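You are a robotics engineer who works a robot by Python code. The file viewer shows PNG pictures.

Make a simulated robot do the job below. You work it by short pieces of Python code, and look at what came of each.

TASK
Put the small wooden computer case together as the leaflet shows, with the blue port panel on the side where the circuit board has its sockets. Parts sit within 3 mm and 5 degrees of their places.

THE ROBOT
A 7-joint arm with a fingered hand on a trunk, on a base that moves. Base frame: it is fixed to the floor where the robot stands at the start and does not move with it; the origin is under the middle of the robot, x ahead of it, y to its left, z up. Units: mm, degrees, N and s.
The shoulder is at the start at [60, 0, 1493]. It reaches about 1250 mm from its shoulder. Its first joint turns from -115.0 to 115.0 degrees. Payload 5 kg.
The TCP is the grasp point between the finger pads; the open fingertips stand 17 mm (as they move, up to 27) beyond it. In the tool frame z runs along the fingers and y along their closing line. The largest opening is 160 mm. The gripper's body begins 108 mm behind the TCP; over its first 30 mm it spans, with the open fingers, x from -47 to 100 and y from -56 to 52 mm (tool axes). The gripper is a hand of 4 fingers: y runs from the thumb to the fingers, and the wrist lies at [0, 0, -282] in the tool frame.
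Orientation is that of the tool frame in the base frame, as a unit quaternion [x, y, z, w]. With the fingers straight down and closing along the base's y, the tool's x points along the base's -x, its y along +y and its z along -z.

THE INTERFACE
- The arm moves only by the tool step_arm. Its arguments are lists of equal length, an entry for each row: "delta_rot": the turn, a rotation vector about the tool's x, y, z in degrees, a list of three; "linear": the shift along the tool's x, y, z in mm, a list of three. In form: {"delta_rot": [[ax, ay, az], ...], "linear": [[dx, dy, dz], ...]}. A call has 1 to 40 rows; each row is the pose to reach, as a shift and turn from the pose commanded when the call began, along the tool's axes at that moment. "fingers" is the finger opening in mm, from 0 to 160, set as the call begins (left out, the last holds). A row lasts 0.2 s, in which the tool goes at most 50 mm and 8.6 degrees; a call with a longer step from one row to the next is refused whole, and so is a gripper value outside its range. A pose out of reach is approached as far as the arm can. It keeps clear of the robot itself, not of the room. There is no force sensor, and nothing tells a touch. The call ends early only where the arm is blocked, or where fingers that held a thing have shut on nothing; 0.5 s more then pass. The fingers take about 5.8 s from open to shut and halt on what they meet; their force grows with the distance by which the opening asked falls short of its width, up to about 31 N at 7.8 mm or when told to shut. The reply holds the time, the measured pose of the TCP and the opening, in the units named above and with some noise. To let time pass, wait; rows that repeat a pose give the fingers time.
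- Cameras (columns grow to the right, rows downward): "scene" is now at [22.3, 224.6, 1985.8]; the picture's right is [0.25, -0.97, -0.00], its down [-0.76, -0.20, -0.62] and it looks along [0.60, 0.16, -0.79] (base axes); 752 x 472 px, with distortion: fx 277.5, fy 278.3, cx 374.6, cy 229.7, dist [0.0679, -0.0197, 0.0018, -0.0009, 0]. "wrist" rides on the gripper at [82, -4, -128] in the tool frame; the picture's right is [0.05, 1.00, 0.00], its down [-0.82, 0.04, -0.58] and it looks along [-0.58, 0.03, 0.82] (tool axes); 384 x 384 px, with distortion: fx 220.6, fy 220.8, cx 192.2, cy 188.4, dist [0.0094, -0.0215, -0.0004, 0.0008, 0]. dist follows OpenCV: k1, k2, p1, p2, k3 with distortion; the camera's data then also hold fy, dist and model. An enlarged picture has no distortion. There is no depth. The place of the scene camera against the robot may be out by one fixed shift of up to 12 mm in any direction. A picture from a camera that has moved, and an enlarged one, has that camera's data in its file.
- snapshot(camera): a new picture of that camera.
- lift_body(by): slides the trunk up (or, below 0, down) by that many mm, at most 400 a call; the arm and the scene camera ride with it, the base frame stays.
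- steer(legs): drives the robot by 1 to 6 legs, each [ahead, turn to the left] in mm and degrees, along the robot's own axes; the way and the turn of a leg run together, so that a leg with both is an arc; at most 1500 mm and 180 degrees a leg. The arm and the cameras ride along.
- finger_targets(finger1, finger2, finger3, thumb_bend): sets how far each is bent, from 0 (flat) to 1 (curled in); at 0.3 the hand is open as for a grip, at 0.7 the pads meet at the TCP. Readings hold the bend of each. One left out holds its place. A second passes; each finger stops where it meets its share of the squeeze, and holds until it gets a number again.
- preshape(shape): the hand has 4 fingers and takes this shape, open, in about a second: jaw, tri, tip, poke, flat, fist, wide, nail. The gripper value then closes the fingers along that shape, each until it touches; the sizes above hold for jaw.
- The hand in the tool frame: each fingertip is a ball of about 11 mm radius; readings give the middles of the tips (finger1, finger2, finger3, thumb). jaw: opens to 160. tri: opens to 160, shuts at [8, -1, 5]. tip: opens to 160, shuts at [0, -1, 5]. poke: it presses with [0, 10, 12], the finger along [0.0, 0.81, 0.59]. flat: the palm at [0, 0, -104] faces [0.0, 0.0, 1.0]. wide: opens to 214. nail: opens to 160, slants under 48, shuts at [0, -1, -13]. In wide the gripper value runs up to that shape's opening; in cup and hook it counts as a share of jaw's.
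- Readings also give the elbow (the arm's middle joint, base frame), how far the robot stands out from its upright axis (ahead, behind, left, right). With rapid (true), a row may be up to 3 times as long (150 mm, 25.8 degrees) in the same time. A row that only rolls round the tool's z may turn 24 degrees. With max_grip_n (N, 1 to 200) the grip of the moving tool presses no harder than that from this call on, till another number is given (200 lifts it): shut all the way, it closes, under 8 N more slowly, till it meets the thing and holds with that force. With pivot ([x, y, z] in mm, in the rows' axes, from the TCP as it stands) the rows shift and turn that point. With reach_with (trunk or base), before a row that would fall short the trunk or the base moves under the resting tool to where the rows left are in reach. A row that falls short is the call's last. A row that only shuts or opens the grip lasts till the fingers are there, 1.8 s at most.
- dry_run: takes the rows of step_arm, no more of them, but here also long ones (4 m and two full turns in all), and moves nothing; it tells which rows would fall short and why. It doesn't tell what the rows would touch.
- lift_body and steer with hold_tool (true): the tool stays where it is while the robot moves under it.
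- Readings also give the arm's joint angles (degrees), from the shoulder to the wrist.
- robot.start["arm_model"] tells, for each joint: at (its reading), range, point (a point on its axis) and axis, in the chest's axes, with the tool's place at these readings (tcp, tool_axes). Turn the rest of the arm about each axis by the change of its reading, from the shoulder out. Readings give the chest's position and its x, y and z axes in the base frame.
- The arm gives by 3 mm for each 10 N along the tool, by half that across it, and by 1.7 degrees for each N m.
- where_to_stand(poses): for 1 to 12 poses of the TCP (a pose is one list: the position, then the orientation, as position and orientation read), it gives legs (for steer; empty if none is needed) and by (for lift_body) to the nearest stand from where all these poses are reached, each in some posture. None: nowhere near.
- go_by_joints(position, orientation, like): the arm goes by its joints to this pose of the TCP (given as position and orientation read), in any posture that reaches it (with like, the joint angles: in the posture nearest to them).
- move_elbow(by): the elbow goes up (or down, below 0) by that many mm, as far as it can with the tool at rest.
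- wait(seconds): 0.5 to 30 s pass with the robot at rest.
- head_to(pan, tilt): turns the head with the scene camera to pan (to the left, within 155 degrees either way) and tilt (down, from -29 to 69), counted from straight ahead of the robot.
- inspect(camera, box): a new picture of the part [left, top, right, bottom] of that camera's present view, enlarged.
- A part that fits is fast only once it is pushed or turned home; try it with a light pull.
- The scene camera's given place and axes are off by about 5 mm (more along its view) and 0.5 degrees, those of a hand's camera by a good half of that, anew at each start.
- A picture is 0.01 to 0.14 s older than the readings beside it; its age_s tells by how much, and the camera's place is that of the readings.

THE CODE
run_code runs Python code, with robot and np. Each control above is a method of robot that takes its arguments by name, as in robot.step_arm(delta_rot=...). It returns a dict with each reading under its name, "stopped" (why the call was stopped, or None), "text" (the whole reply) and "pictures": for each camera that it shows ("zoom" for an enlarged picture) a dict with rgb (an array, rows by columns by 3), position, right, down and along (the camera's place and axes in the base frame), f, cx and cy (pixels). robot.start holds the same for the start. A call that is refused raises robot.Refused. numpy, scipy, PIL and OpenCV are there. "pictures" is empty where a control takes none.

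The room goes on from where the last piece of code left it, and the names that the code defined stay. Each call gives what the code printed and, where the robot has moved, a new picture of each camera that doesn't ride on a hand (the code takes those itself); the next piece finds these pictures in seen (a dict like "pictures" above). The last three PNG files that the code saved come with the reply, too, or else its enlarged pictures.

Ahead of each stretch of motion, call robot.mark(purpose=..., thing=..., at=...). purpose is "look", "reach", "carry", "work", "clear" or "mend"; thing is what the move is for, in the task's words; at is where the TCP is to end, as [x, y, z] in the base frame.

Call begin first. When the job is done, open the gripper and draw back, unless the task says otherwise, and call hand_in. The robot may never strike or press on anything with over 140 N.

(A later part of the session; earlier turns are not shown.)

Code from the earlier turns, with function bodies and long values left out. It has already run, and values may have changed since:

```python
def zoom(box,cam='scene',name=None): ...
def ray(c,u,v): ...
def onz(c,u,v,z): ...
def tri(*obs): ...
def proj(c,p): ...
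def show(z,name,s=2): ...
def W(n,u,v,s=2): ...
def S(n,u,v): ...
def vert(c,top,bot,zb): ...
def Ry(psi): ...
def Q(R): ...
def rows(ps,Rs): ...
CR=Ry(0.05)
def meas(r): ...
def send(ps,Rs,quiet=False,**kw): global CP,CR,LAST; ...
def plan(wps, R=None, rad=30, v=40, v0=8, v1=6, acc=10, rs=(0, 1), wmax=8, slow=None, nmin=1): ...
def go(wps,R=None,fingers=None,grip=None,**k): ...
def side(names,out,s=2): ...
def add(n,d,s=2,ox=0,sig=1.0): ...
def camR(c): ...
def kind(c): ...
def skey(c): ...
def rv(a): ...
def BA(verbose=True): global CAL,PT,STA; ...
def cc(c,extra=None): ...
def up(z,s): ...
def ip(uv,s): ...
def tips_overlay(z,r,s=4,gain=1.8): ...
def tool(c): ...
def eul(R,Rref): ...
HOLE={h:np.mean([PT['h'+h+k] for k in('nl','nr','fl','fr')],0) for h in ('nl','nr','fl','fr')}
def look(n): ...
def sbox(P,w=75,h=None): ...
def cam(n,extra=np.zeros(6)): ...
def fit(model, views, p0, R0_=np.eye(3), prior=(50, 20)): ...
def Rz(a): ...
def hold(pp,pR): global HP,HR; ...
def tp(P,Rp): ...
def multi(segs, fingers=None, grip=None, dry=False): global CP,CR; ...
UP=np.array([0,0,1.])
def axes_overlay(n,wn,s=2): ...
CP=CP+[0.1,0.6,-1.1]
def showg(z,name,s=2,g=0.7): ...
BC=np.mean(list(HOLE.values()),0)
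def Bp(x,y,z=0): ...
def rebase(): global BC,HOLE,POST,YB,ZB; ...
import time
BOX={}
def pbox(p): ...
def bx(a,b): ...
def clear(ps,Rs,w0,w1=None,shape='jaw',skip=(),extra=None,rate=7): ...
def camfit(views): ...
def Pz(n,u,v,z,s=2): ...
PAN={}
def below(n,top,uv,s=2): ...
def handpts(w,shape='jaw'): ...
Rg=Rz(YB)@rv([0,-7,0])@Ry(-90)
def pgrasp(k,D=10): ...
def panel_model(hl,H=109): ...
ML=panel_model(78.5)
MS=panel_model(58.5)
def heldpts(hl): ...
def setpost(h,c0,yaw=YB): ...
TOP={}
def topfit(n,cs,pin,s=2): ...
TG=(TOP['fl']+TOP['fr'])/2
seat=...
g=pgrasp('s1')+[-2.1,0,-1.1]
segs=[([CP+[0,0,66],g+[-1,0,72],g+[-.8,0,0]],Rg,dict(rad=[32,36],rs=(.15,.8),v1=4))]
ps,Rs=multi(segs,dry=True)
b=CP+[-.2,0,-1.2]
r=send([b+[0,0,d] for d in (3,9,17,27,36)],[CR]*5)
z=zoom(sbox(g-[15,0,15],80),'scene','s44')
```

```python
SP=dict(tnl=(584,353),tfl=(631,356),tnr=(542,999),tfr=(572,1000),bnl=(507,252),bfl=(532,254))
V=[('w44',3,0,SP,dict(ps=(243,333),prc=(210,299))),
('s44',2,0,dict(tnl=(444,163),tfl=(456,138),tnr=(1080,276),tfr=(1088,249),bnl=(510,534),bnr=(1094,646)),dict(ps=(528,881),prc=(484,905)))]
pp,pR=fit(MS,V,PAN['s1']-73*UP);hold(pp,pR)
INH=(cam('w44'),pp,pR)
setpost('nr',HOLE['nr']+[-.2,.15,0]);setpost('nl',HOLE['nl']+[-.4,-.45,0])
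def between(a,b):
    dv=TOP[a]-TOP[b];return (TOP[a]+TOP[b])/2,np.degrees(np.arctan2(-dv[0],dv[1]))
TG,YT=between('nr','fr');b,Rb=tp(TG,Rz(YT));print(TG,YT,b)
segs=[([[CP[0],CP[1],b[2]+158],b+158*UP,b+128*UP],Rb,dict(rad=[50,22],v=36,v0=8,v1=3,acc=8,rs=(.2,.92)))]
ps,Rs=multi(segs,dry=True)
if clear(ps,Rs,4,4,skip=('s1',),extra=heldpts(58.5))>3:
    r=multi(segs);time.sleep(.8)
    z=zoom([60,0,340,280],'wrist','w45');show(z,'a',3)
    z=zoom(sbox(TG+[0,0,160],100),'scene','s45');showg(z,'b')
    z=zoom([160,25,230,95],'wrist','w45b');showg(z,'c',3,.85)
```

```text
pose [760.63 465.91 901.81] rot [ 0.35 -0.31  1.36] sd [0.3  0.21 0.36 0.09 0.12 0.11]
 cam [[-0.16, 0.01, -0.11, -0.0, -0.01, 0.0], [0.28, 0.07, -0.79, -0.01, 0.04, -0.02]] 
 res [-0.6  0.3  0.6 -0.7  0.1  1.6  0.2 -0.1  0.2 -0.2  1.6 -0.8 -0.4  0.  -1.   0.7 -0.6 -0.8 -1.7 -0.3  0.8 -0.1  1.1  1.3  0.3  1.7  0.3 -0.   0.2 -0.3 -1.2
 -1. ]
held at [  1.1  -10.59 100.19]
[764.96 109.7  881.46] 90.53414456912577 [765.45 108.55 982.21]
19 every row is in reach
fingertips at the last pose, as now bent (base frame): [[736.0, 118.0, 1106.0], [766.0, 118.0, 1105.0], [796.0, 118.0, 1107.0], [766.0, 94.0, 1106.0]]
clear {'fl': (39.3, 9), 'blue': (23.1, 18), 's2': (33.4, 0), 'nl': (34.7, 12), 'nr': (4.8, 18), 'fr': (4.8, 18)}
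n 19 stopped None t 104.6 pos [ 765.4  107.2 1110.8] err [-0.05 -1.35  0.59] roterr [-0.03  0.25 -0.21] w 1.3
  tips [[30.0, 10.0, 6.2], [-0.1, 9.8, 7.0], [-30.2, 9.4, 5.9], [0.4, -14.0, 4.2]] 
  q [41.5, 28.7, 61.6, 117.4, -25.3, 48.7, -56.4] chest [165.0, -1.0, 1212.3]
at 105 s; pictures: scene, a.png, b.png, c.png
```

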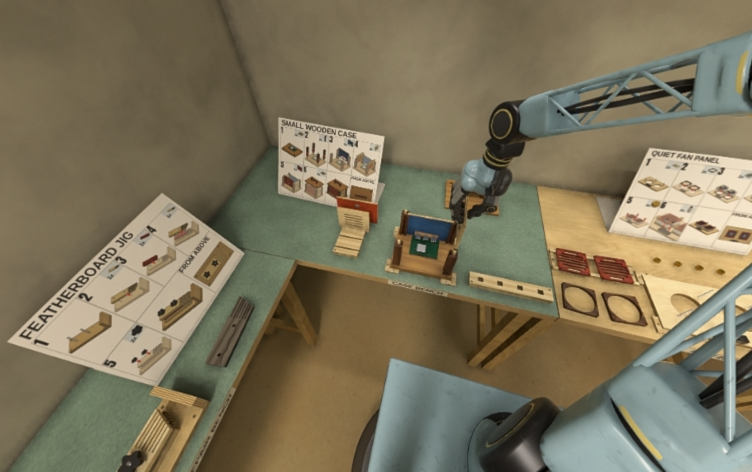

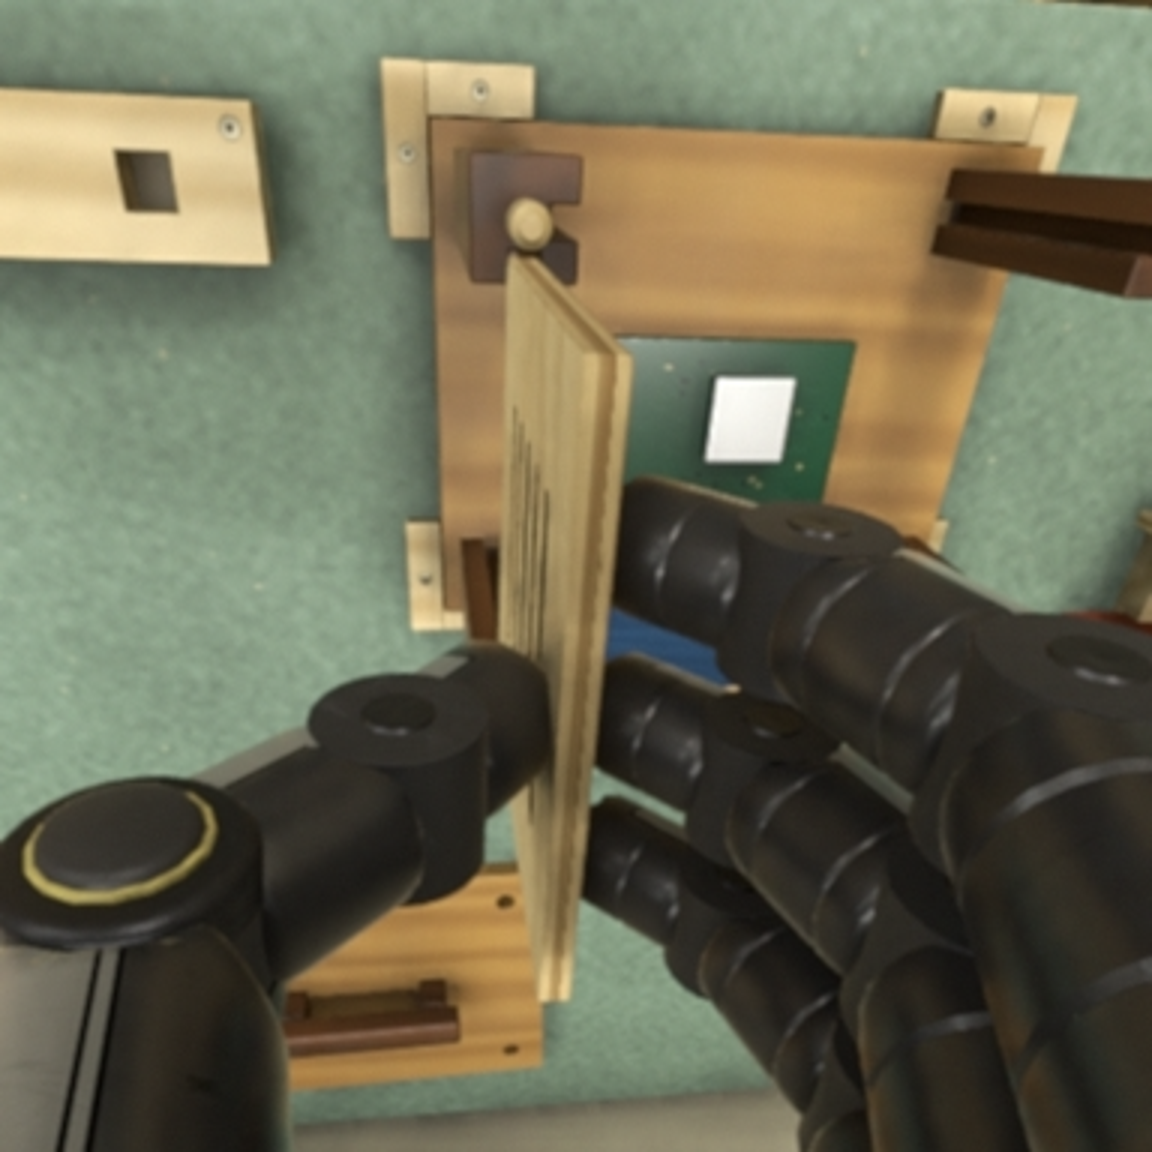

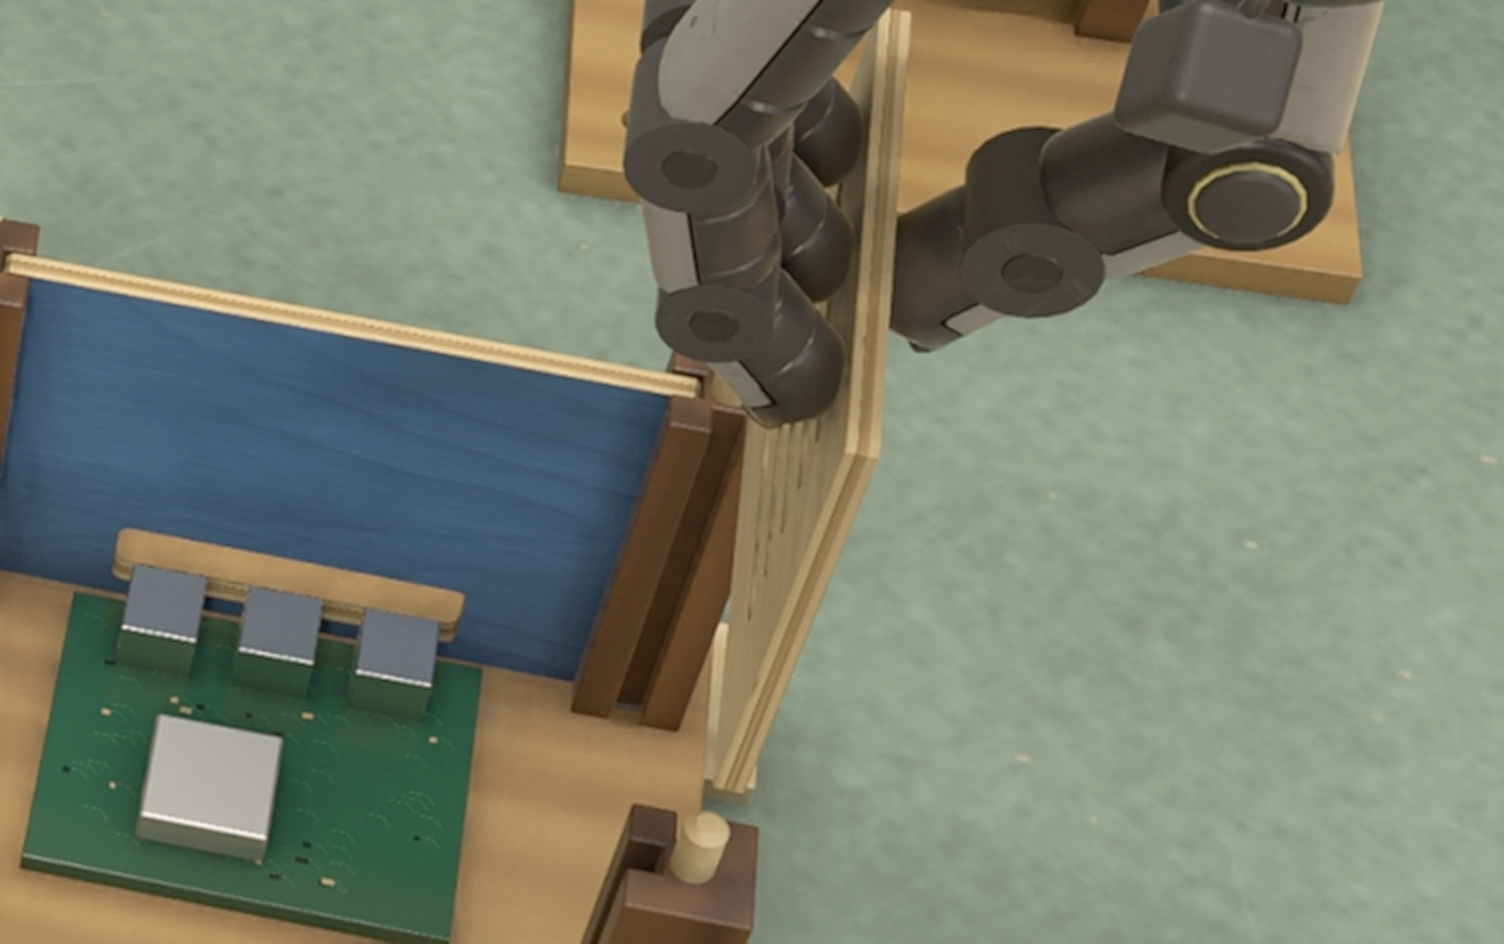

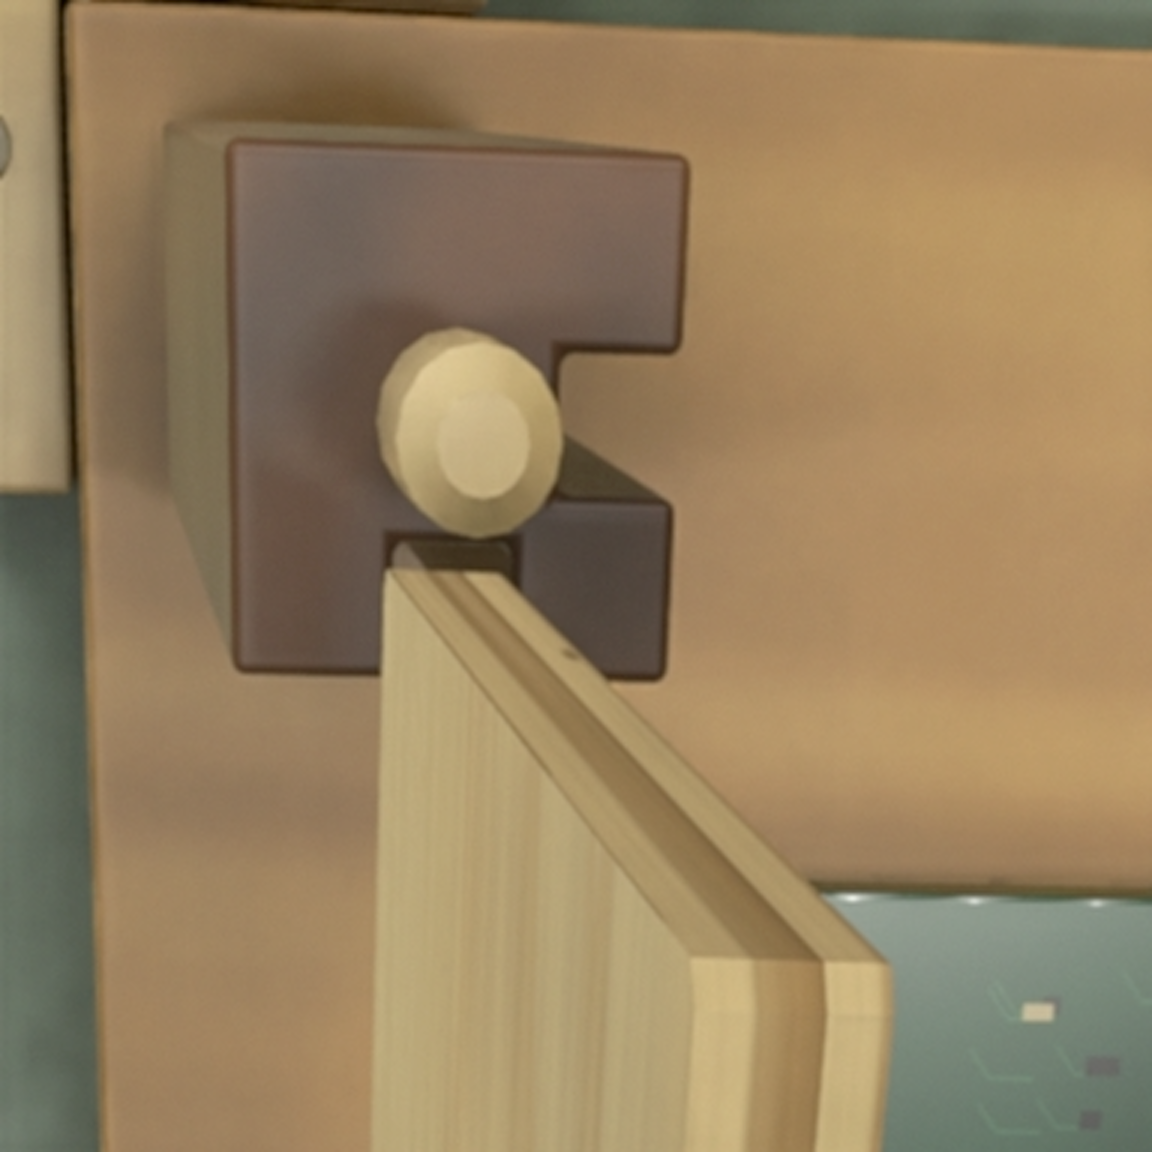

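```python
for M in (MS,ML):
    for k in [k for k in M if k[0]=='b']:
        M['c'+k[1:]]=M[k]+1.2*UP;M['d'+k[1:]]=M[k]+107.8*UP
END1=dict(cnl=(387,567),cfl=(502,572),dnl=(691,955),dfl=(889,965))
V=[('w45',3,0,dict(tnr=(539,1000),tfr=(569,1001)),dict(sNr=(479,90),sRn=(406,152),sNl=(988,116),rsL=(229,127),sRf=(425,579),lhnl=(505,902),lhfl=(511,1050))),
('w45b',3,0,END1,dict(nrpin=(484,446),nrtnr=(229,138),nrtnl=(690,155),nrtfr=(235,671),nrtfl=(664,680))),
('s45',2,0,dict(dfl=(846,453),dnl=(879,459),bfl=(715,787),bnl=(744,793),tfr=(881,8),tnr=(911,12)),dict(nrpin=(708,823),nrtfl=(633,804),nrtfr=(759,827),frtnl=(667,424),qpad=(106,711),frbnl=(572,711),frbnr=(679,730)))]
pp,pR=fit(MS,V,TG+128*UP,Rz(YT));print('off',pp-TG)
def inhand(n,x=np.zeros(6)):
    c0,p0,R0_=INH;c=cam(n,x);T=camR(c)@camR(c0).T;print('pred from in-hand',c['position']+T@(p0-c0['position'])-TG,eul(T@R0_,Rz(YT)))
inhand('w45')
if np.abs((pp-TG)[:2]).max()<4:
    hold(pp,pR);b,Rb=tp(TG,Rz(YT))
    r=send([b+h*UP for h in (126,121,115,111.5)],[Rb]*4);time.sleep(.8)
    z=zoom([60,0,340,280],'wrist','w46')
    z=zoom(sbox(TG+[0,0,160],100),'scene','s46');showg(z,'b')
    z=zoom([160,25,230,95],'wrist','w46b');showg(z,'c',3,.85)
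```

```text
pose [ 763.88  106.47 1009.77] rot [-0.18 -0.05 -0.75] sd [0.09 0.12 0.32 0.07 0.07 0.09]
 cam [[-0.25, 0.48, -0.17, -0.01, -0.01, 0.01], [-1.62, -0.36, -1.39, -0.04, 0.11, 0.09]] 
 res [-0.1  3.5  0.   2.   1.6  1.5  1.4  1.8  0.3  1.5  1.3  1.5  1.1  0.7  0.5  0.4  0.4  0.5  0.6 -0.3 -1.5 -0.2  0.2  1.1 -0.4 -0.7 -0.6 -2.6  0.7  0.3 -0.2
  1.9  0.3 -2.3 -0.4 -1.  -1.   0.6 -0.3  0.9 -2.1  3.6 -1.1  3.7 -0.1 -3.1  0.7 -2.   1.   1.5  0.8 -0.4  0.4  0.6  2.4 -1.4  0.3 -1.4 -0.6 -0.6 -0.8  0.4]
off [ -1.08  -3.23 128.31]
pred from in-hand [ -1.68  -1.48 127.79] [-0.3   0.39 -0.17]
held at [  2.18 -13.77  99.5 ]
n 4 stopped None t 105.8 pos [ 768.   110.2 1094.5] err [ 1.4  -1.29  1.09] roterr [-0.34  0.17 -0.39] w 1.3
  tips [[30.0, 10.0, 6.2], [-0.1, 9.8, 7.0], [-30.2, 9.4, 5.9], [0.4, -14.0, 4.2]] 
  q [39.7, 30.0, 60.0, 117.8, -26.9, 47.3, -55.6] chest [164.9, -1.0, 1212.3]
at 106 s; pictures: scene, b.png, c.png
```

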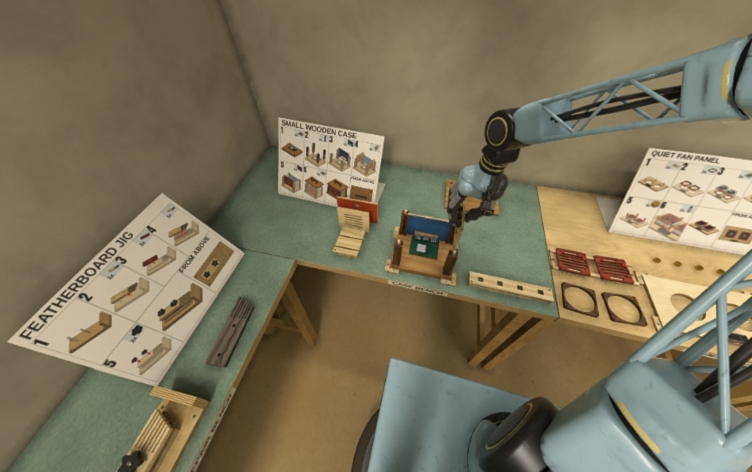

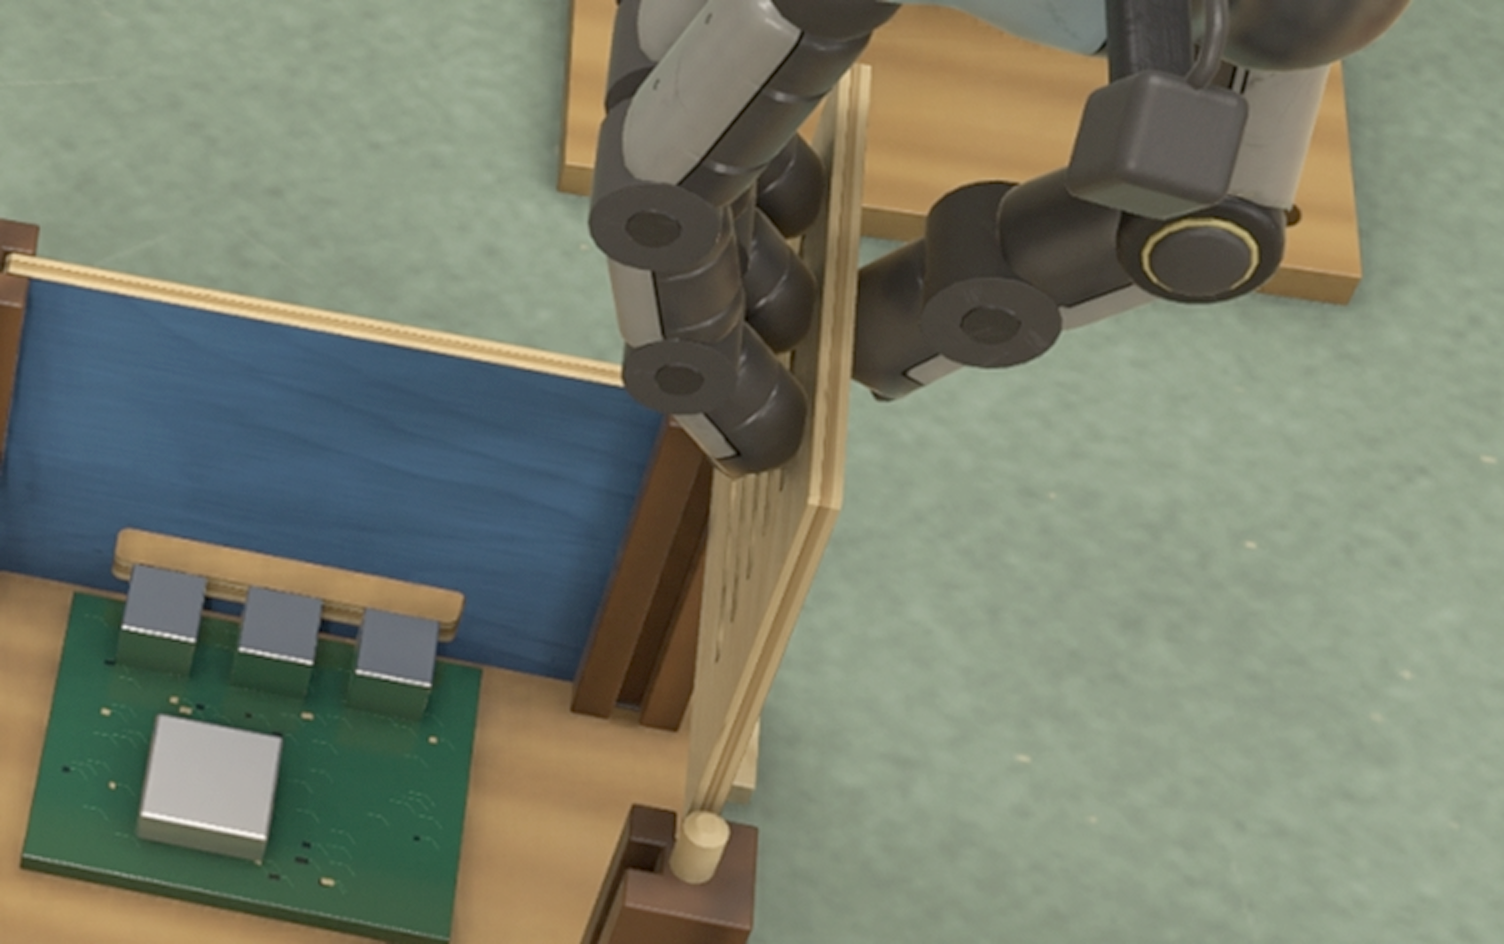

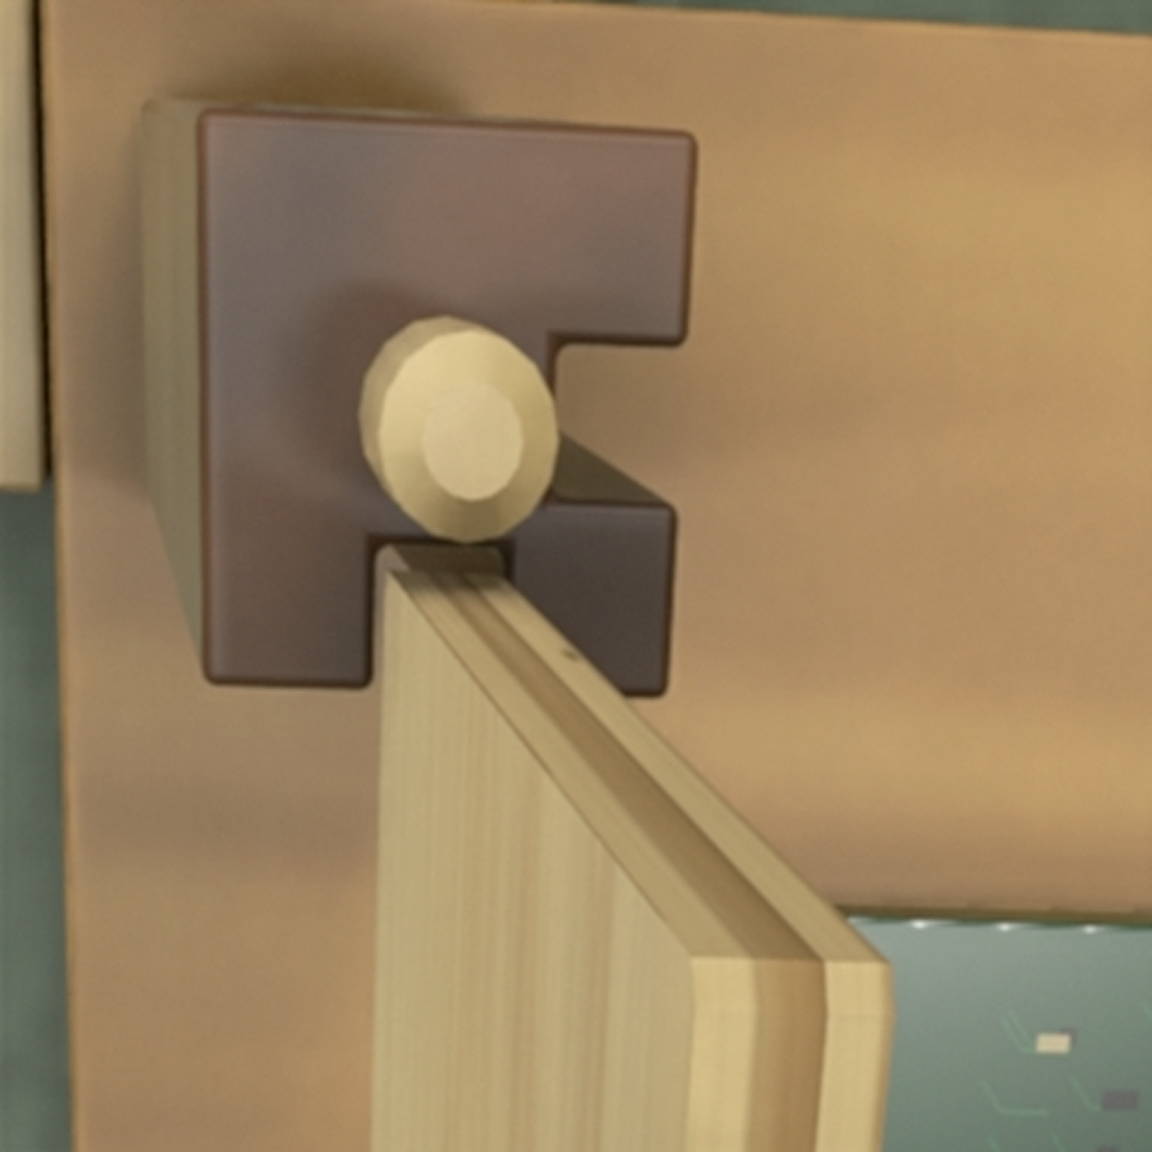

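```python
V=[('w46',3,0,dict(tnr=(539,1000),tfr=(569,1001)),{}),
('w46b',3,0,END1,dict(nrpin=(472,443),nrtnr=(201,108),nrtnl=(697,131),nrtfr=(205,685),nrtfl=(666,695))),
('s46',2,0,dict(dfl=(807,503),dnl=(841,508),tfr=(841,63),tnr=(871,67)),dict(nrpin=(708,823),nrtfl=(633,804),nrtfr=(759,827),frtnl=(667,424),qpad=(106,711),frbnl=(572,711),frbnr=(679,730)))]
pp,pR=fit(MS,V,TG+112*UP,Rz(YT));d=pp-TG;print('off',d,'ends',pp+pR@[0,58.5,0]-TG-Rz(YT)@[0,58.5,0],pp+pR@[0,-58.5,0]-TG-Rz(YT)@[0,-58.5,0])
if np.abs(d[:2]).max()<1.5:
    hold(pp,pR);seat,Rb=tp(TG,Rz(eul(Rz(YT),pR)[2])@pR)
    r=send([seat+(d[2]-.3)*UP,seat+109*UP,seat+105.5*UP],[Rb]*3);time.sleep(.6)
    z=zoom([60,0,340,280],'wrist','w47');z=zoom([160,25,230,95],'wrist','w47b');side(['w47b','w47'],'a')
    z=zoom(sbox(TG+[0,0,160],100),'scene','s47');showg(z,'b')
```

```text
pose [765.11 109.31 991.78] rot [-0.26  0.17 -0.42] sd [0.09 0.14 0.3  0.09 0.08 0.09]
 cam [[-0.17, 0.47, -0.07, -0.01, -0.01, 0.01], [-1.24, 0.34, 0.07, 0.07, -0.11, 0.11]] 
 res [-0.4  2.1 -0.3  0.6  1.2 -0.6 -1.1 -0.4  0.4  1.2 -0.7 -0.5 -0.1 -2.7  0.1  1.2  0.1  2.8  0.4 -2.9 -0.3  0.2 -0.6  1.8 -1.4  2.7 -0.1 -1.9  0.2 -1.   0.7
  1.7  0.5 -0.2  0.2  0.8  2.1 -1.3  0.  -1.2 -0.8 -0.4 -1.   0.6]
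off [  0.15  -0.39 110.32] ends [  0.15   0.05 110.49] [  0.15  -0.82 110.14]
held at [  2.04 -14.3  100.63]
n 3 stopped None t 106.7 pos [ 767.1  112.4 1088. ] err [ 0.67  0.52 -0.59] roterr [ 0.01 -0.    0.1 ] w 1.3
  tips [[30.0, 10.0, 6.2], [-0.1, 9.8, 7.0], [-30.2, 9.4, 5.9], [0.4, -14.0, 4.2]] 
  q [39.7, 30.5, 59.9, 118.2, -27.3, 46.5, -56.1] chest [165.1, -0.8, 1212.3]
at 107 s; pictures: scene, a.png, b.png
```

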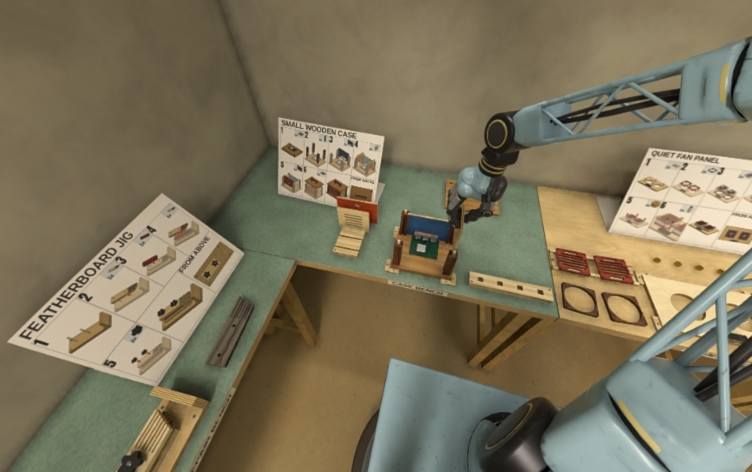

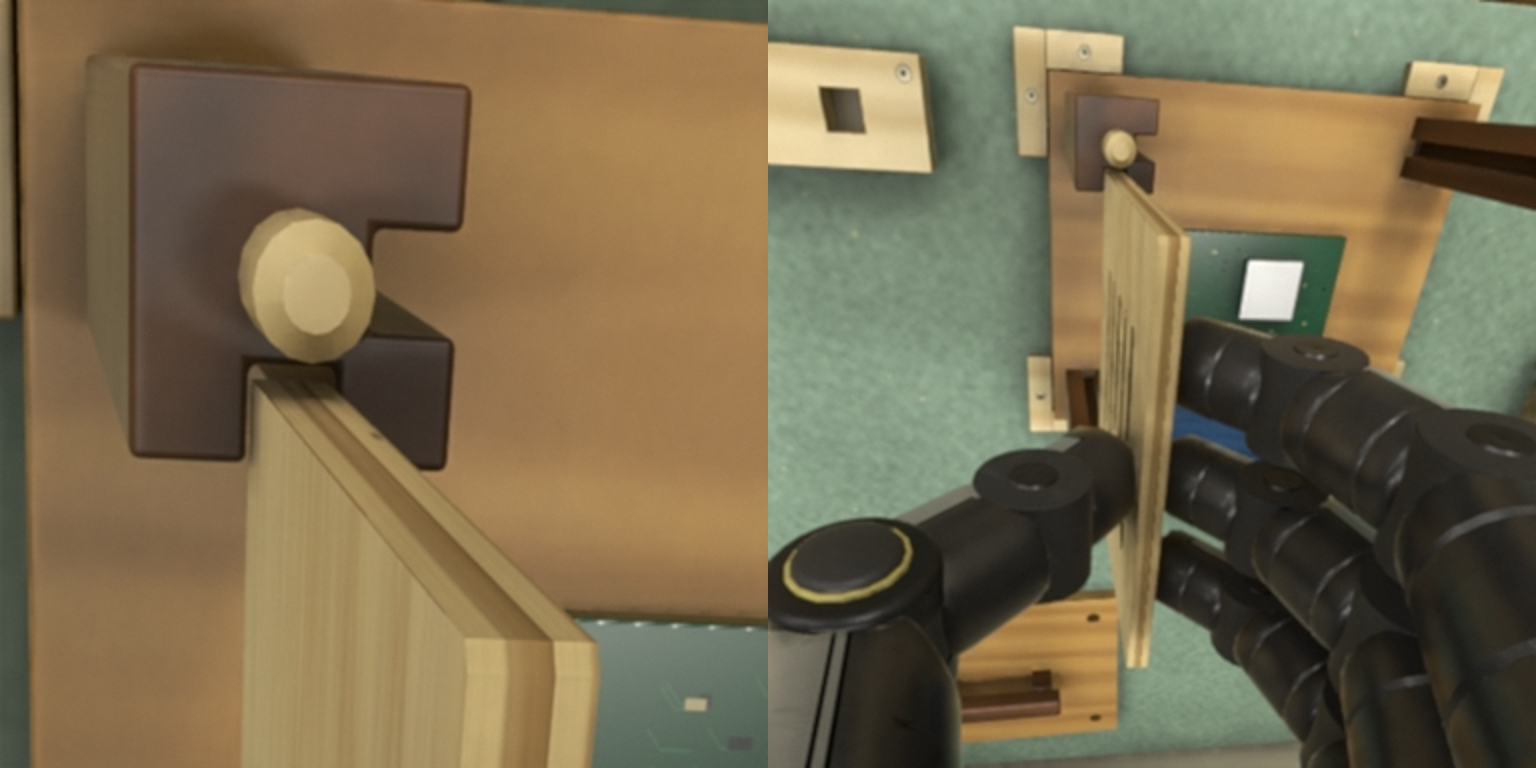

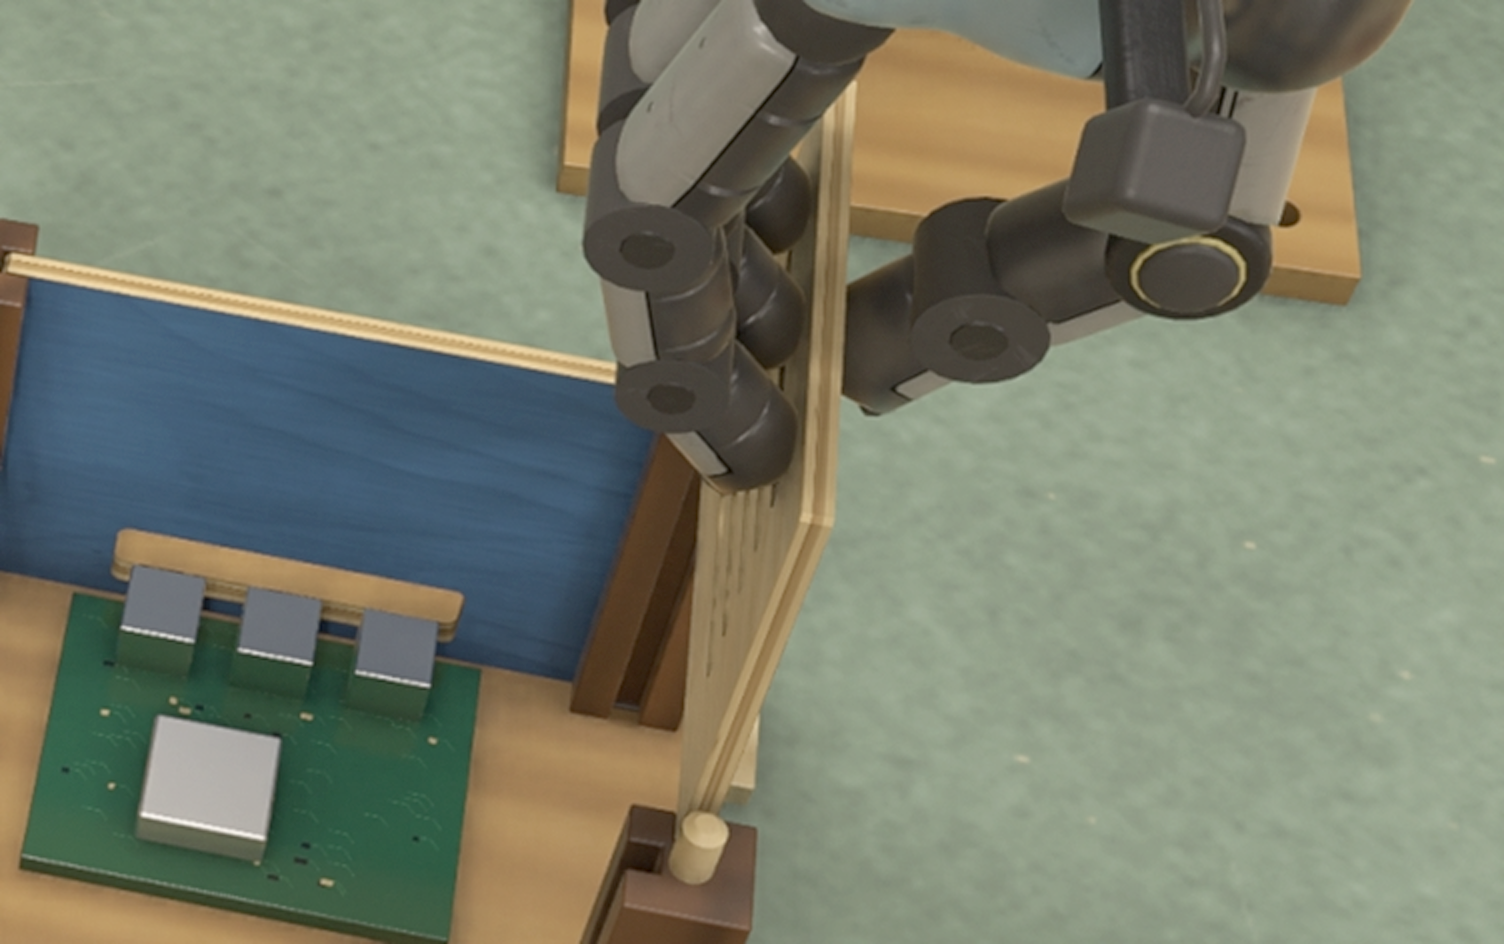

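```python
r=go([seat+[-.2,-.6,-1.8]],Rz(-.15)@CR,v=20,v0=5,v1=4,acc=6);time.sleep(.5)
z=zoom([60,0,340,280],'wrist','w48');z=zoom([160,20,260,120],'wrist','w48b');side(['w48b','w48'],'a')
z=zoom(sbox(TG+[0,20,75],100),'scene','s48');showg(z,'b')
```

```text
n 8 stopped None t 108.7 pos [765.6 111.1 982.3] err [-0.63 -0.18  1.01] roterr [ 0.12  0.14 -0.2 ] w 1.3
  tips [[30.0, 10.0, 6.2], [-0.1, 9.8, 7.0], [-30.2, 9.4, 5.9], [0.4, -14.0, 4.2]] 
  q [31.4, 38.1, 49.2, 121.0, -37.3, 36.3, -48.9] chest [164.9, -1.1, 1212.3]
at 109 s; pictures: scene, a.png, b.png
```

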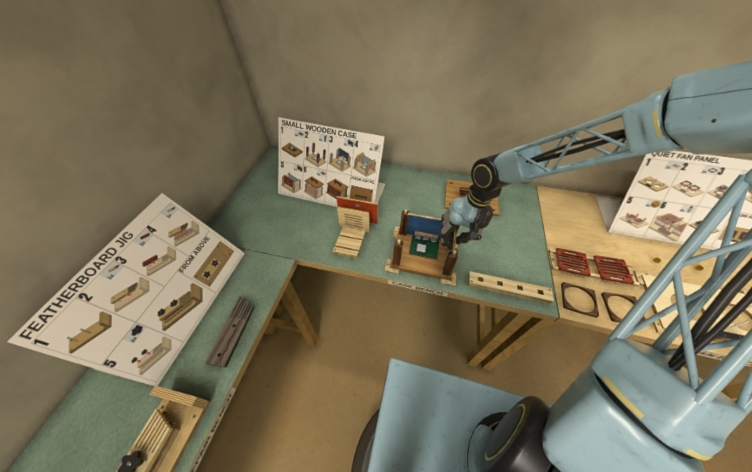

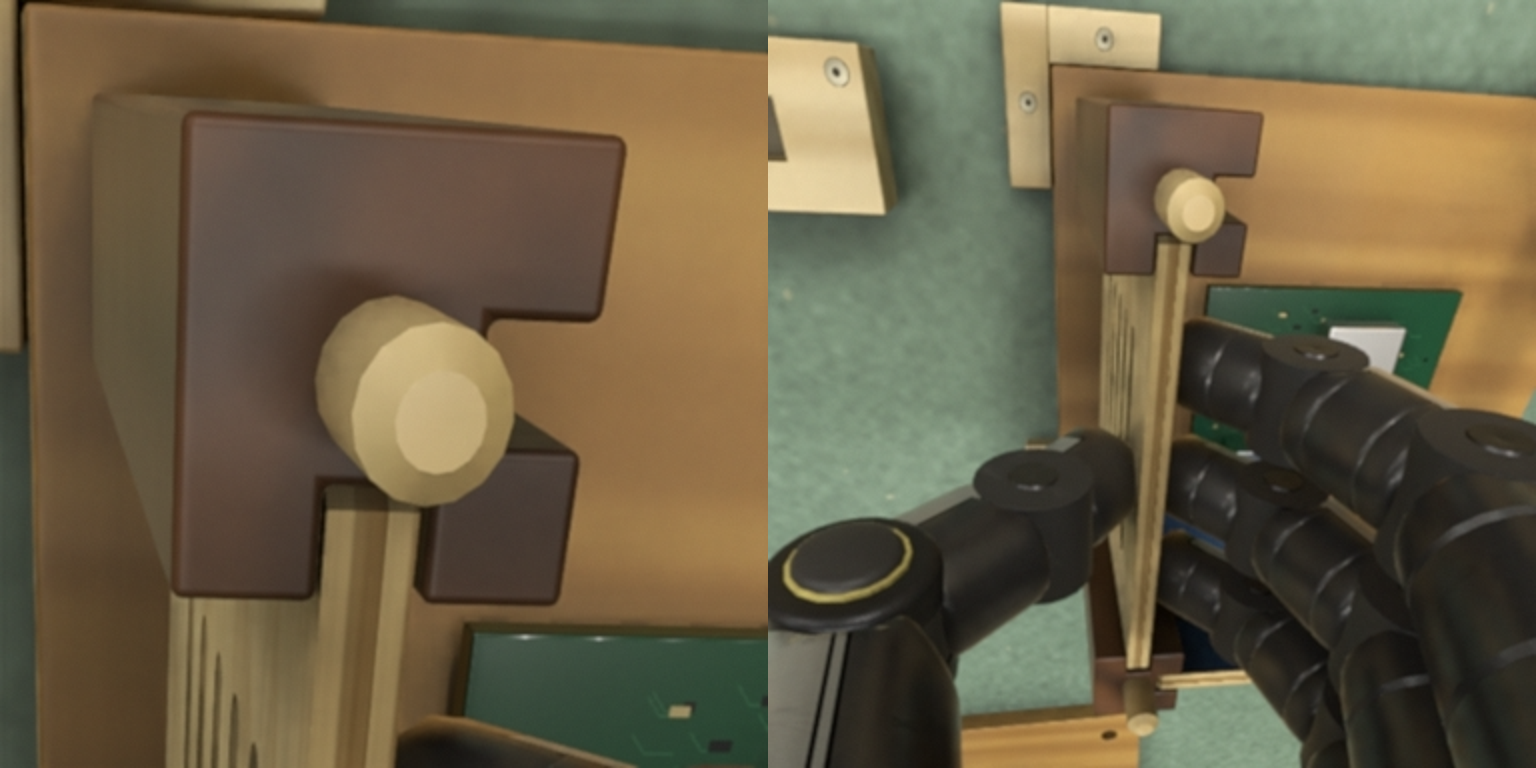

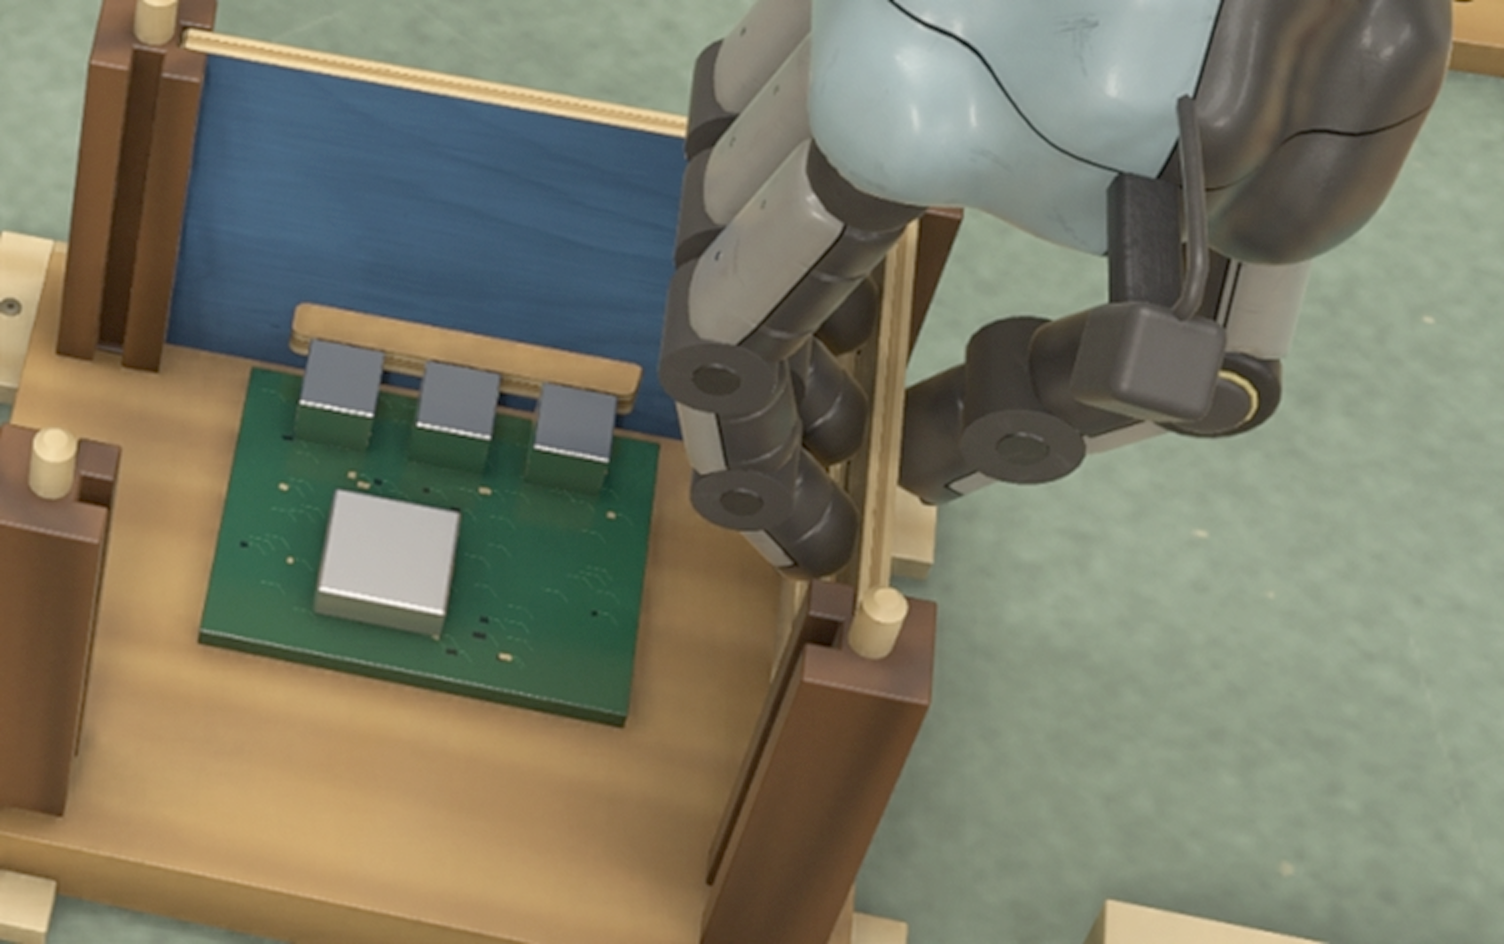

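```python
robot.mark(purpose='clear',thing='first side panel',at=(CP+[0,0,60]).tolist())
r=send([CP],[CR],fingers=14)
BOX['s1']=bx(TG-[52,4,0],TG+[52,4,109])
g=pgrasp('s2')+[-2.3,0.5,-1.8]
segs=[([CP+[0,0,68],g+[-.8,0,75],g+[-.6,0,0]],Rg,dict(rad=[30,36],rs=(.12,.8),v1=4))]
ps,Rs=multi(segs,dry=True)
if clear(ps,Rs,14,14,skip=('s1',))>0 and r['gripper_width']>11:
    robot.mark(purpose='reach',thing='second side panel',at=g.tolist())
    r=multi(segs);time.sleep(.5)
    z=zoom([60,0,340,280],'wrist','w49');show(z,'a',3)
    z=zoom(sbox(BC+[0,0,85],100),'scene','s49');showg(z,'b')
```

```text
n 1 stopped None t 110.0 pos [765.5 111.5 982.2] err [-0.73  0.22  0.91] roterr [ 0.12  0.14 -0.2 ] w 13.1
  tips [[30.6, 17.5, 6.8], [-0.6, 17.3, 7.2], [-29.9, 17.0, 5.8], [0.1, -19.5, 3.6]] 
  q [31.4, 38.1, 49.2, 121.1, -37.3, 36.3, -48.9] chest [164.9, -0.9, 1212.3]
19 every row is in reach
fingertips at the last pose, as now bent (base frame): [[828.0, 495.0, 963.0], [828.0, 465.0, 963.0], [828.0, 435.0, 964.0], [791.0, 465.0, 962.0]]
clear {'fl': (24.4, 9), 'blue': (18.5, 0), 's2': (0.6, 17), 'red': (2.0, 18), 'nr': (13.3, 0), 'fr': (11.2, 0)}
n 19 stopped None t 114.4 pos [811.3 465.  969.1] err [ 2.1  -0.82  2.05] roterr [ 0.05 -0.06 -0.11] w 13.5
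  tips [[30.6, 17.5, 6.8], [-0.6, 17.3, 7.2], [-29.9, 17.0, 5.8], [0.1, -19.5, 3.6]] 
  q [-27.2, 44.3, 18.7, 93.3, -26.7, 41.5, 59.4] chest [164.8, -0.7, 1212.6]
at 114 s; pictures: scene, a.png, b.png
```

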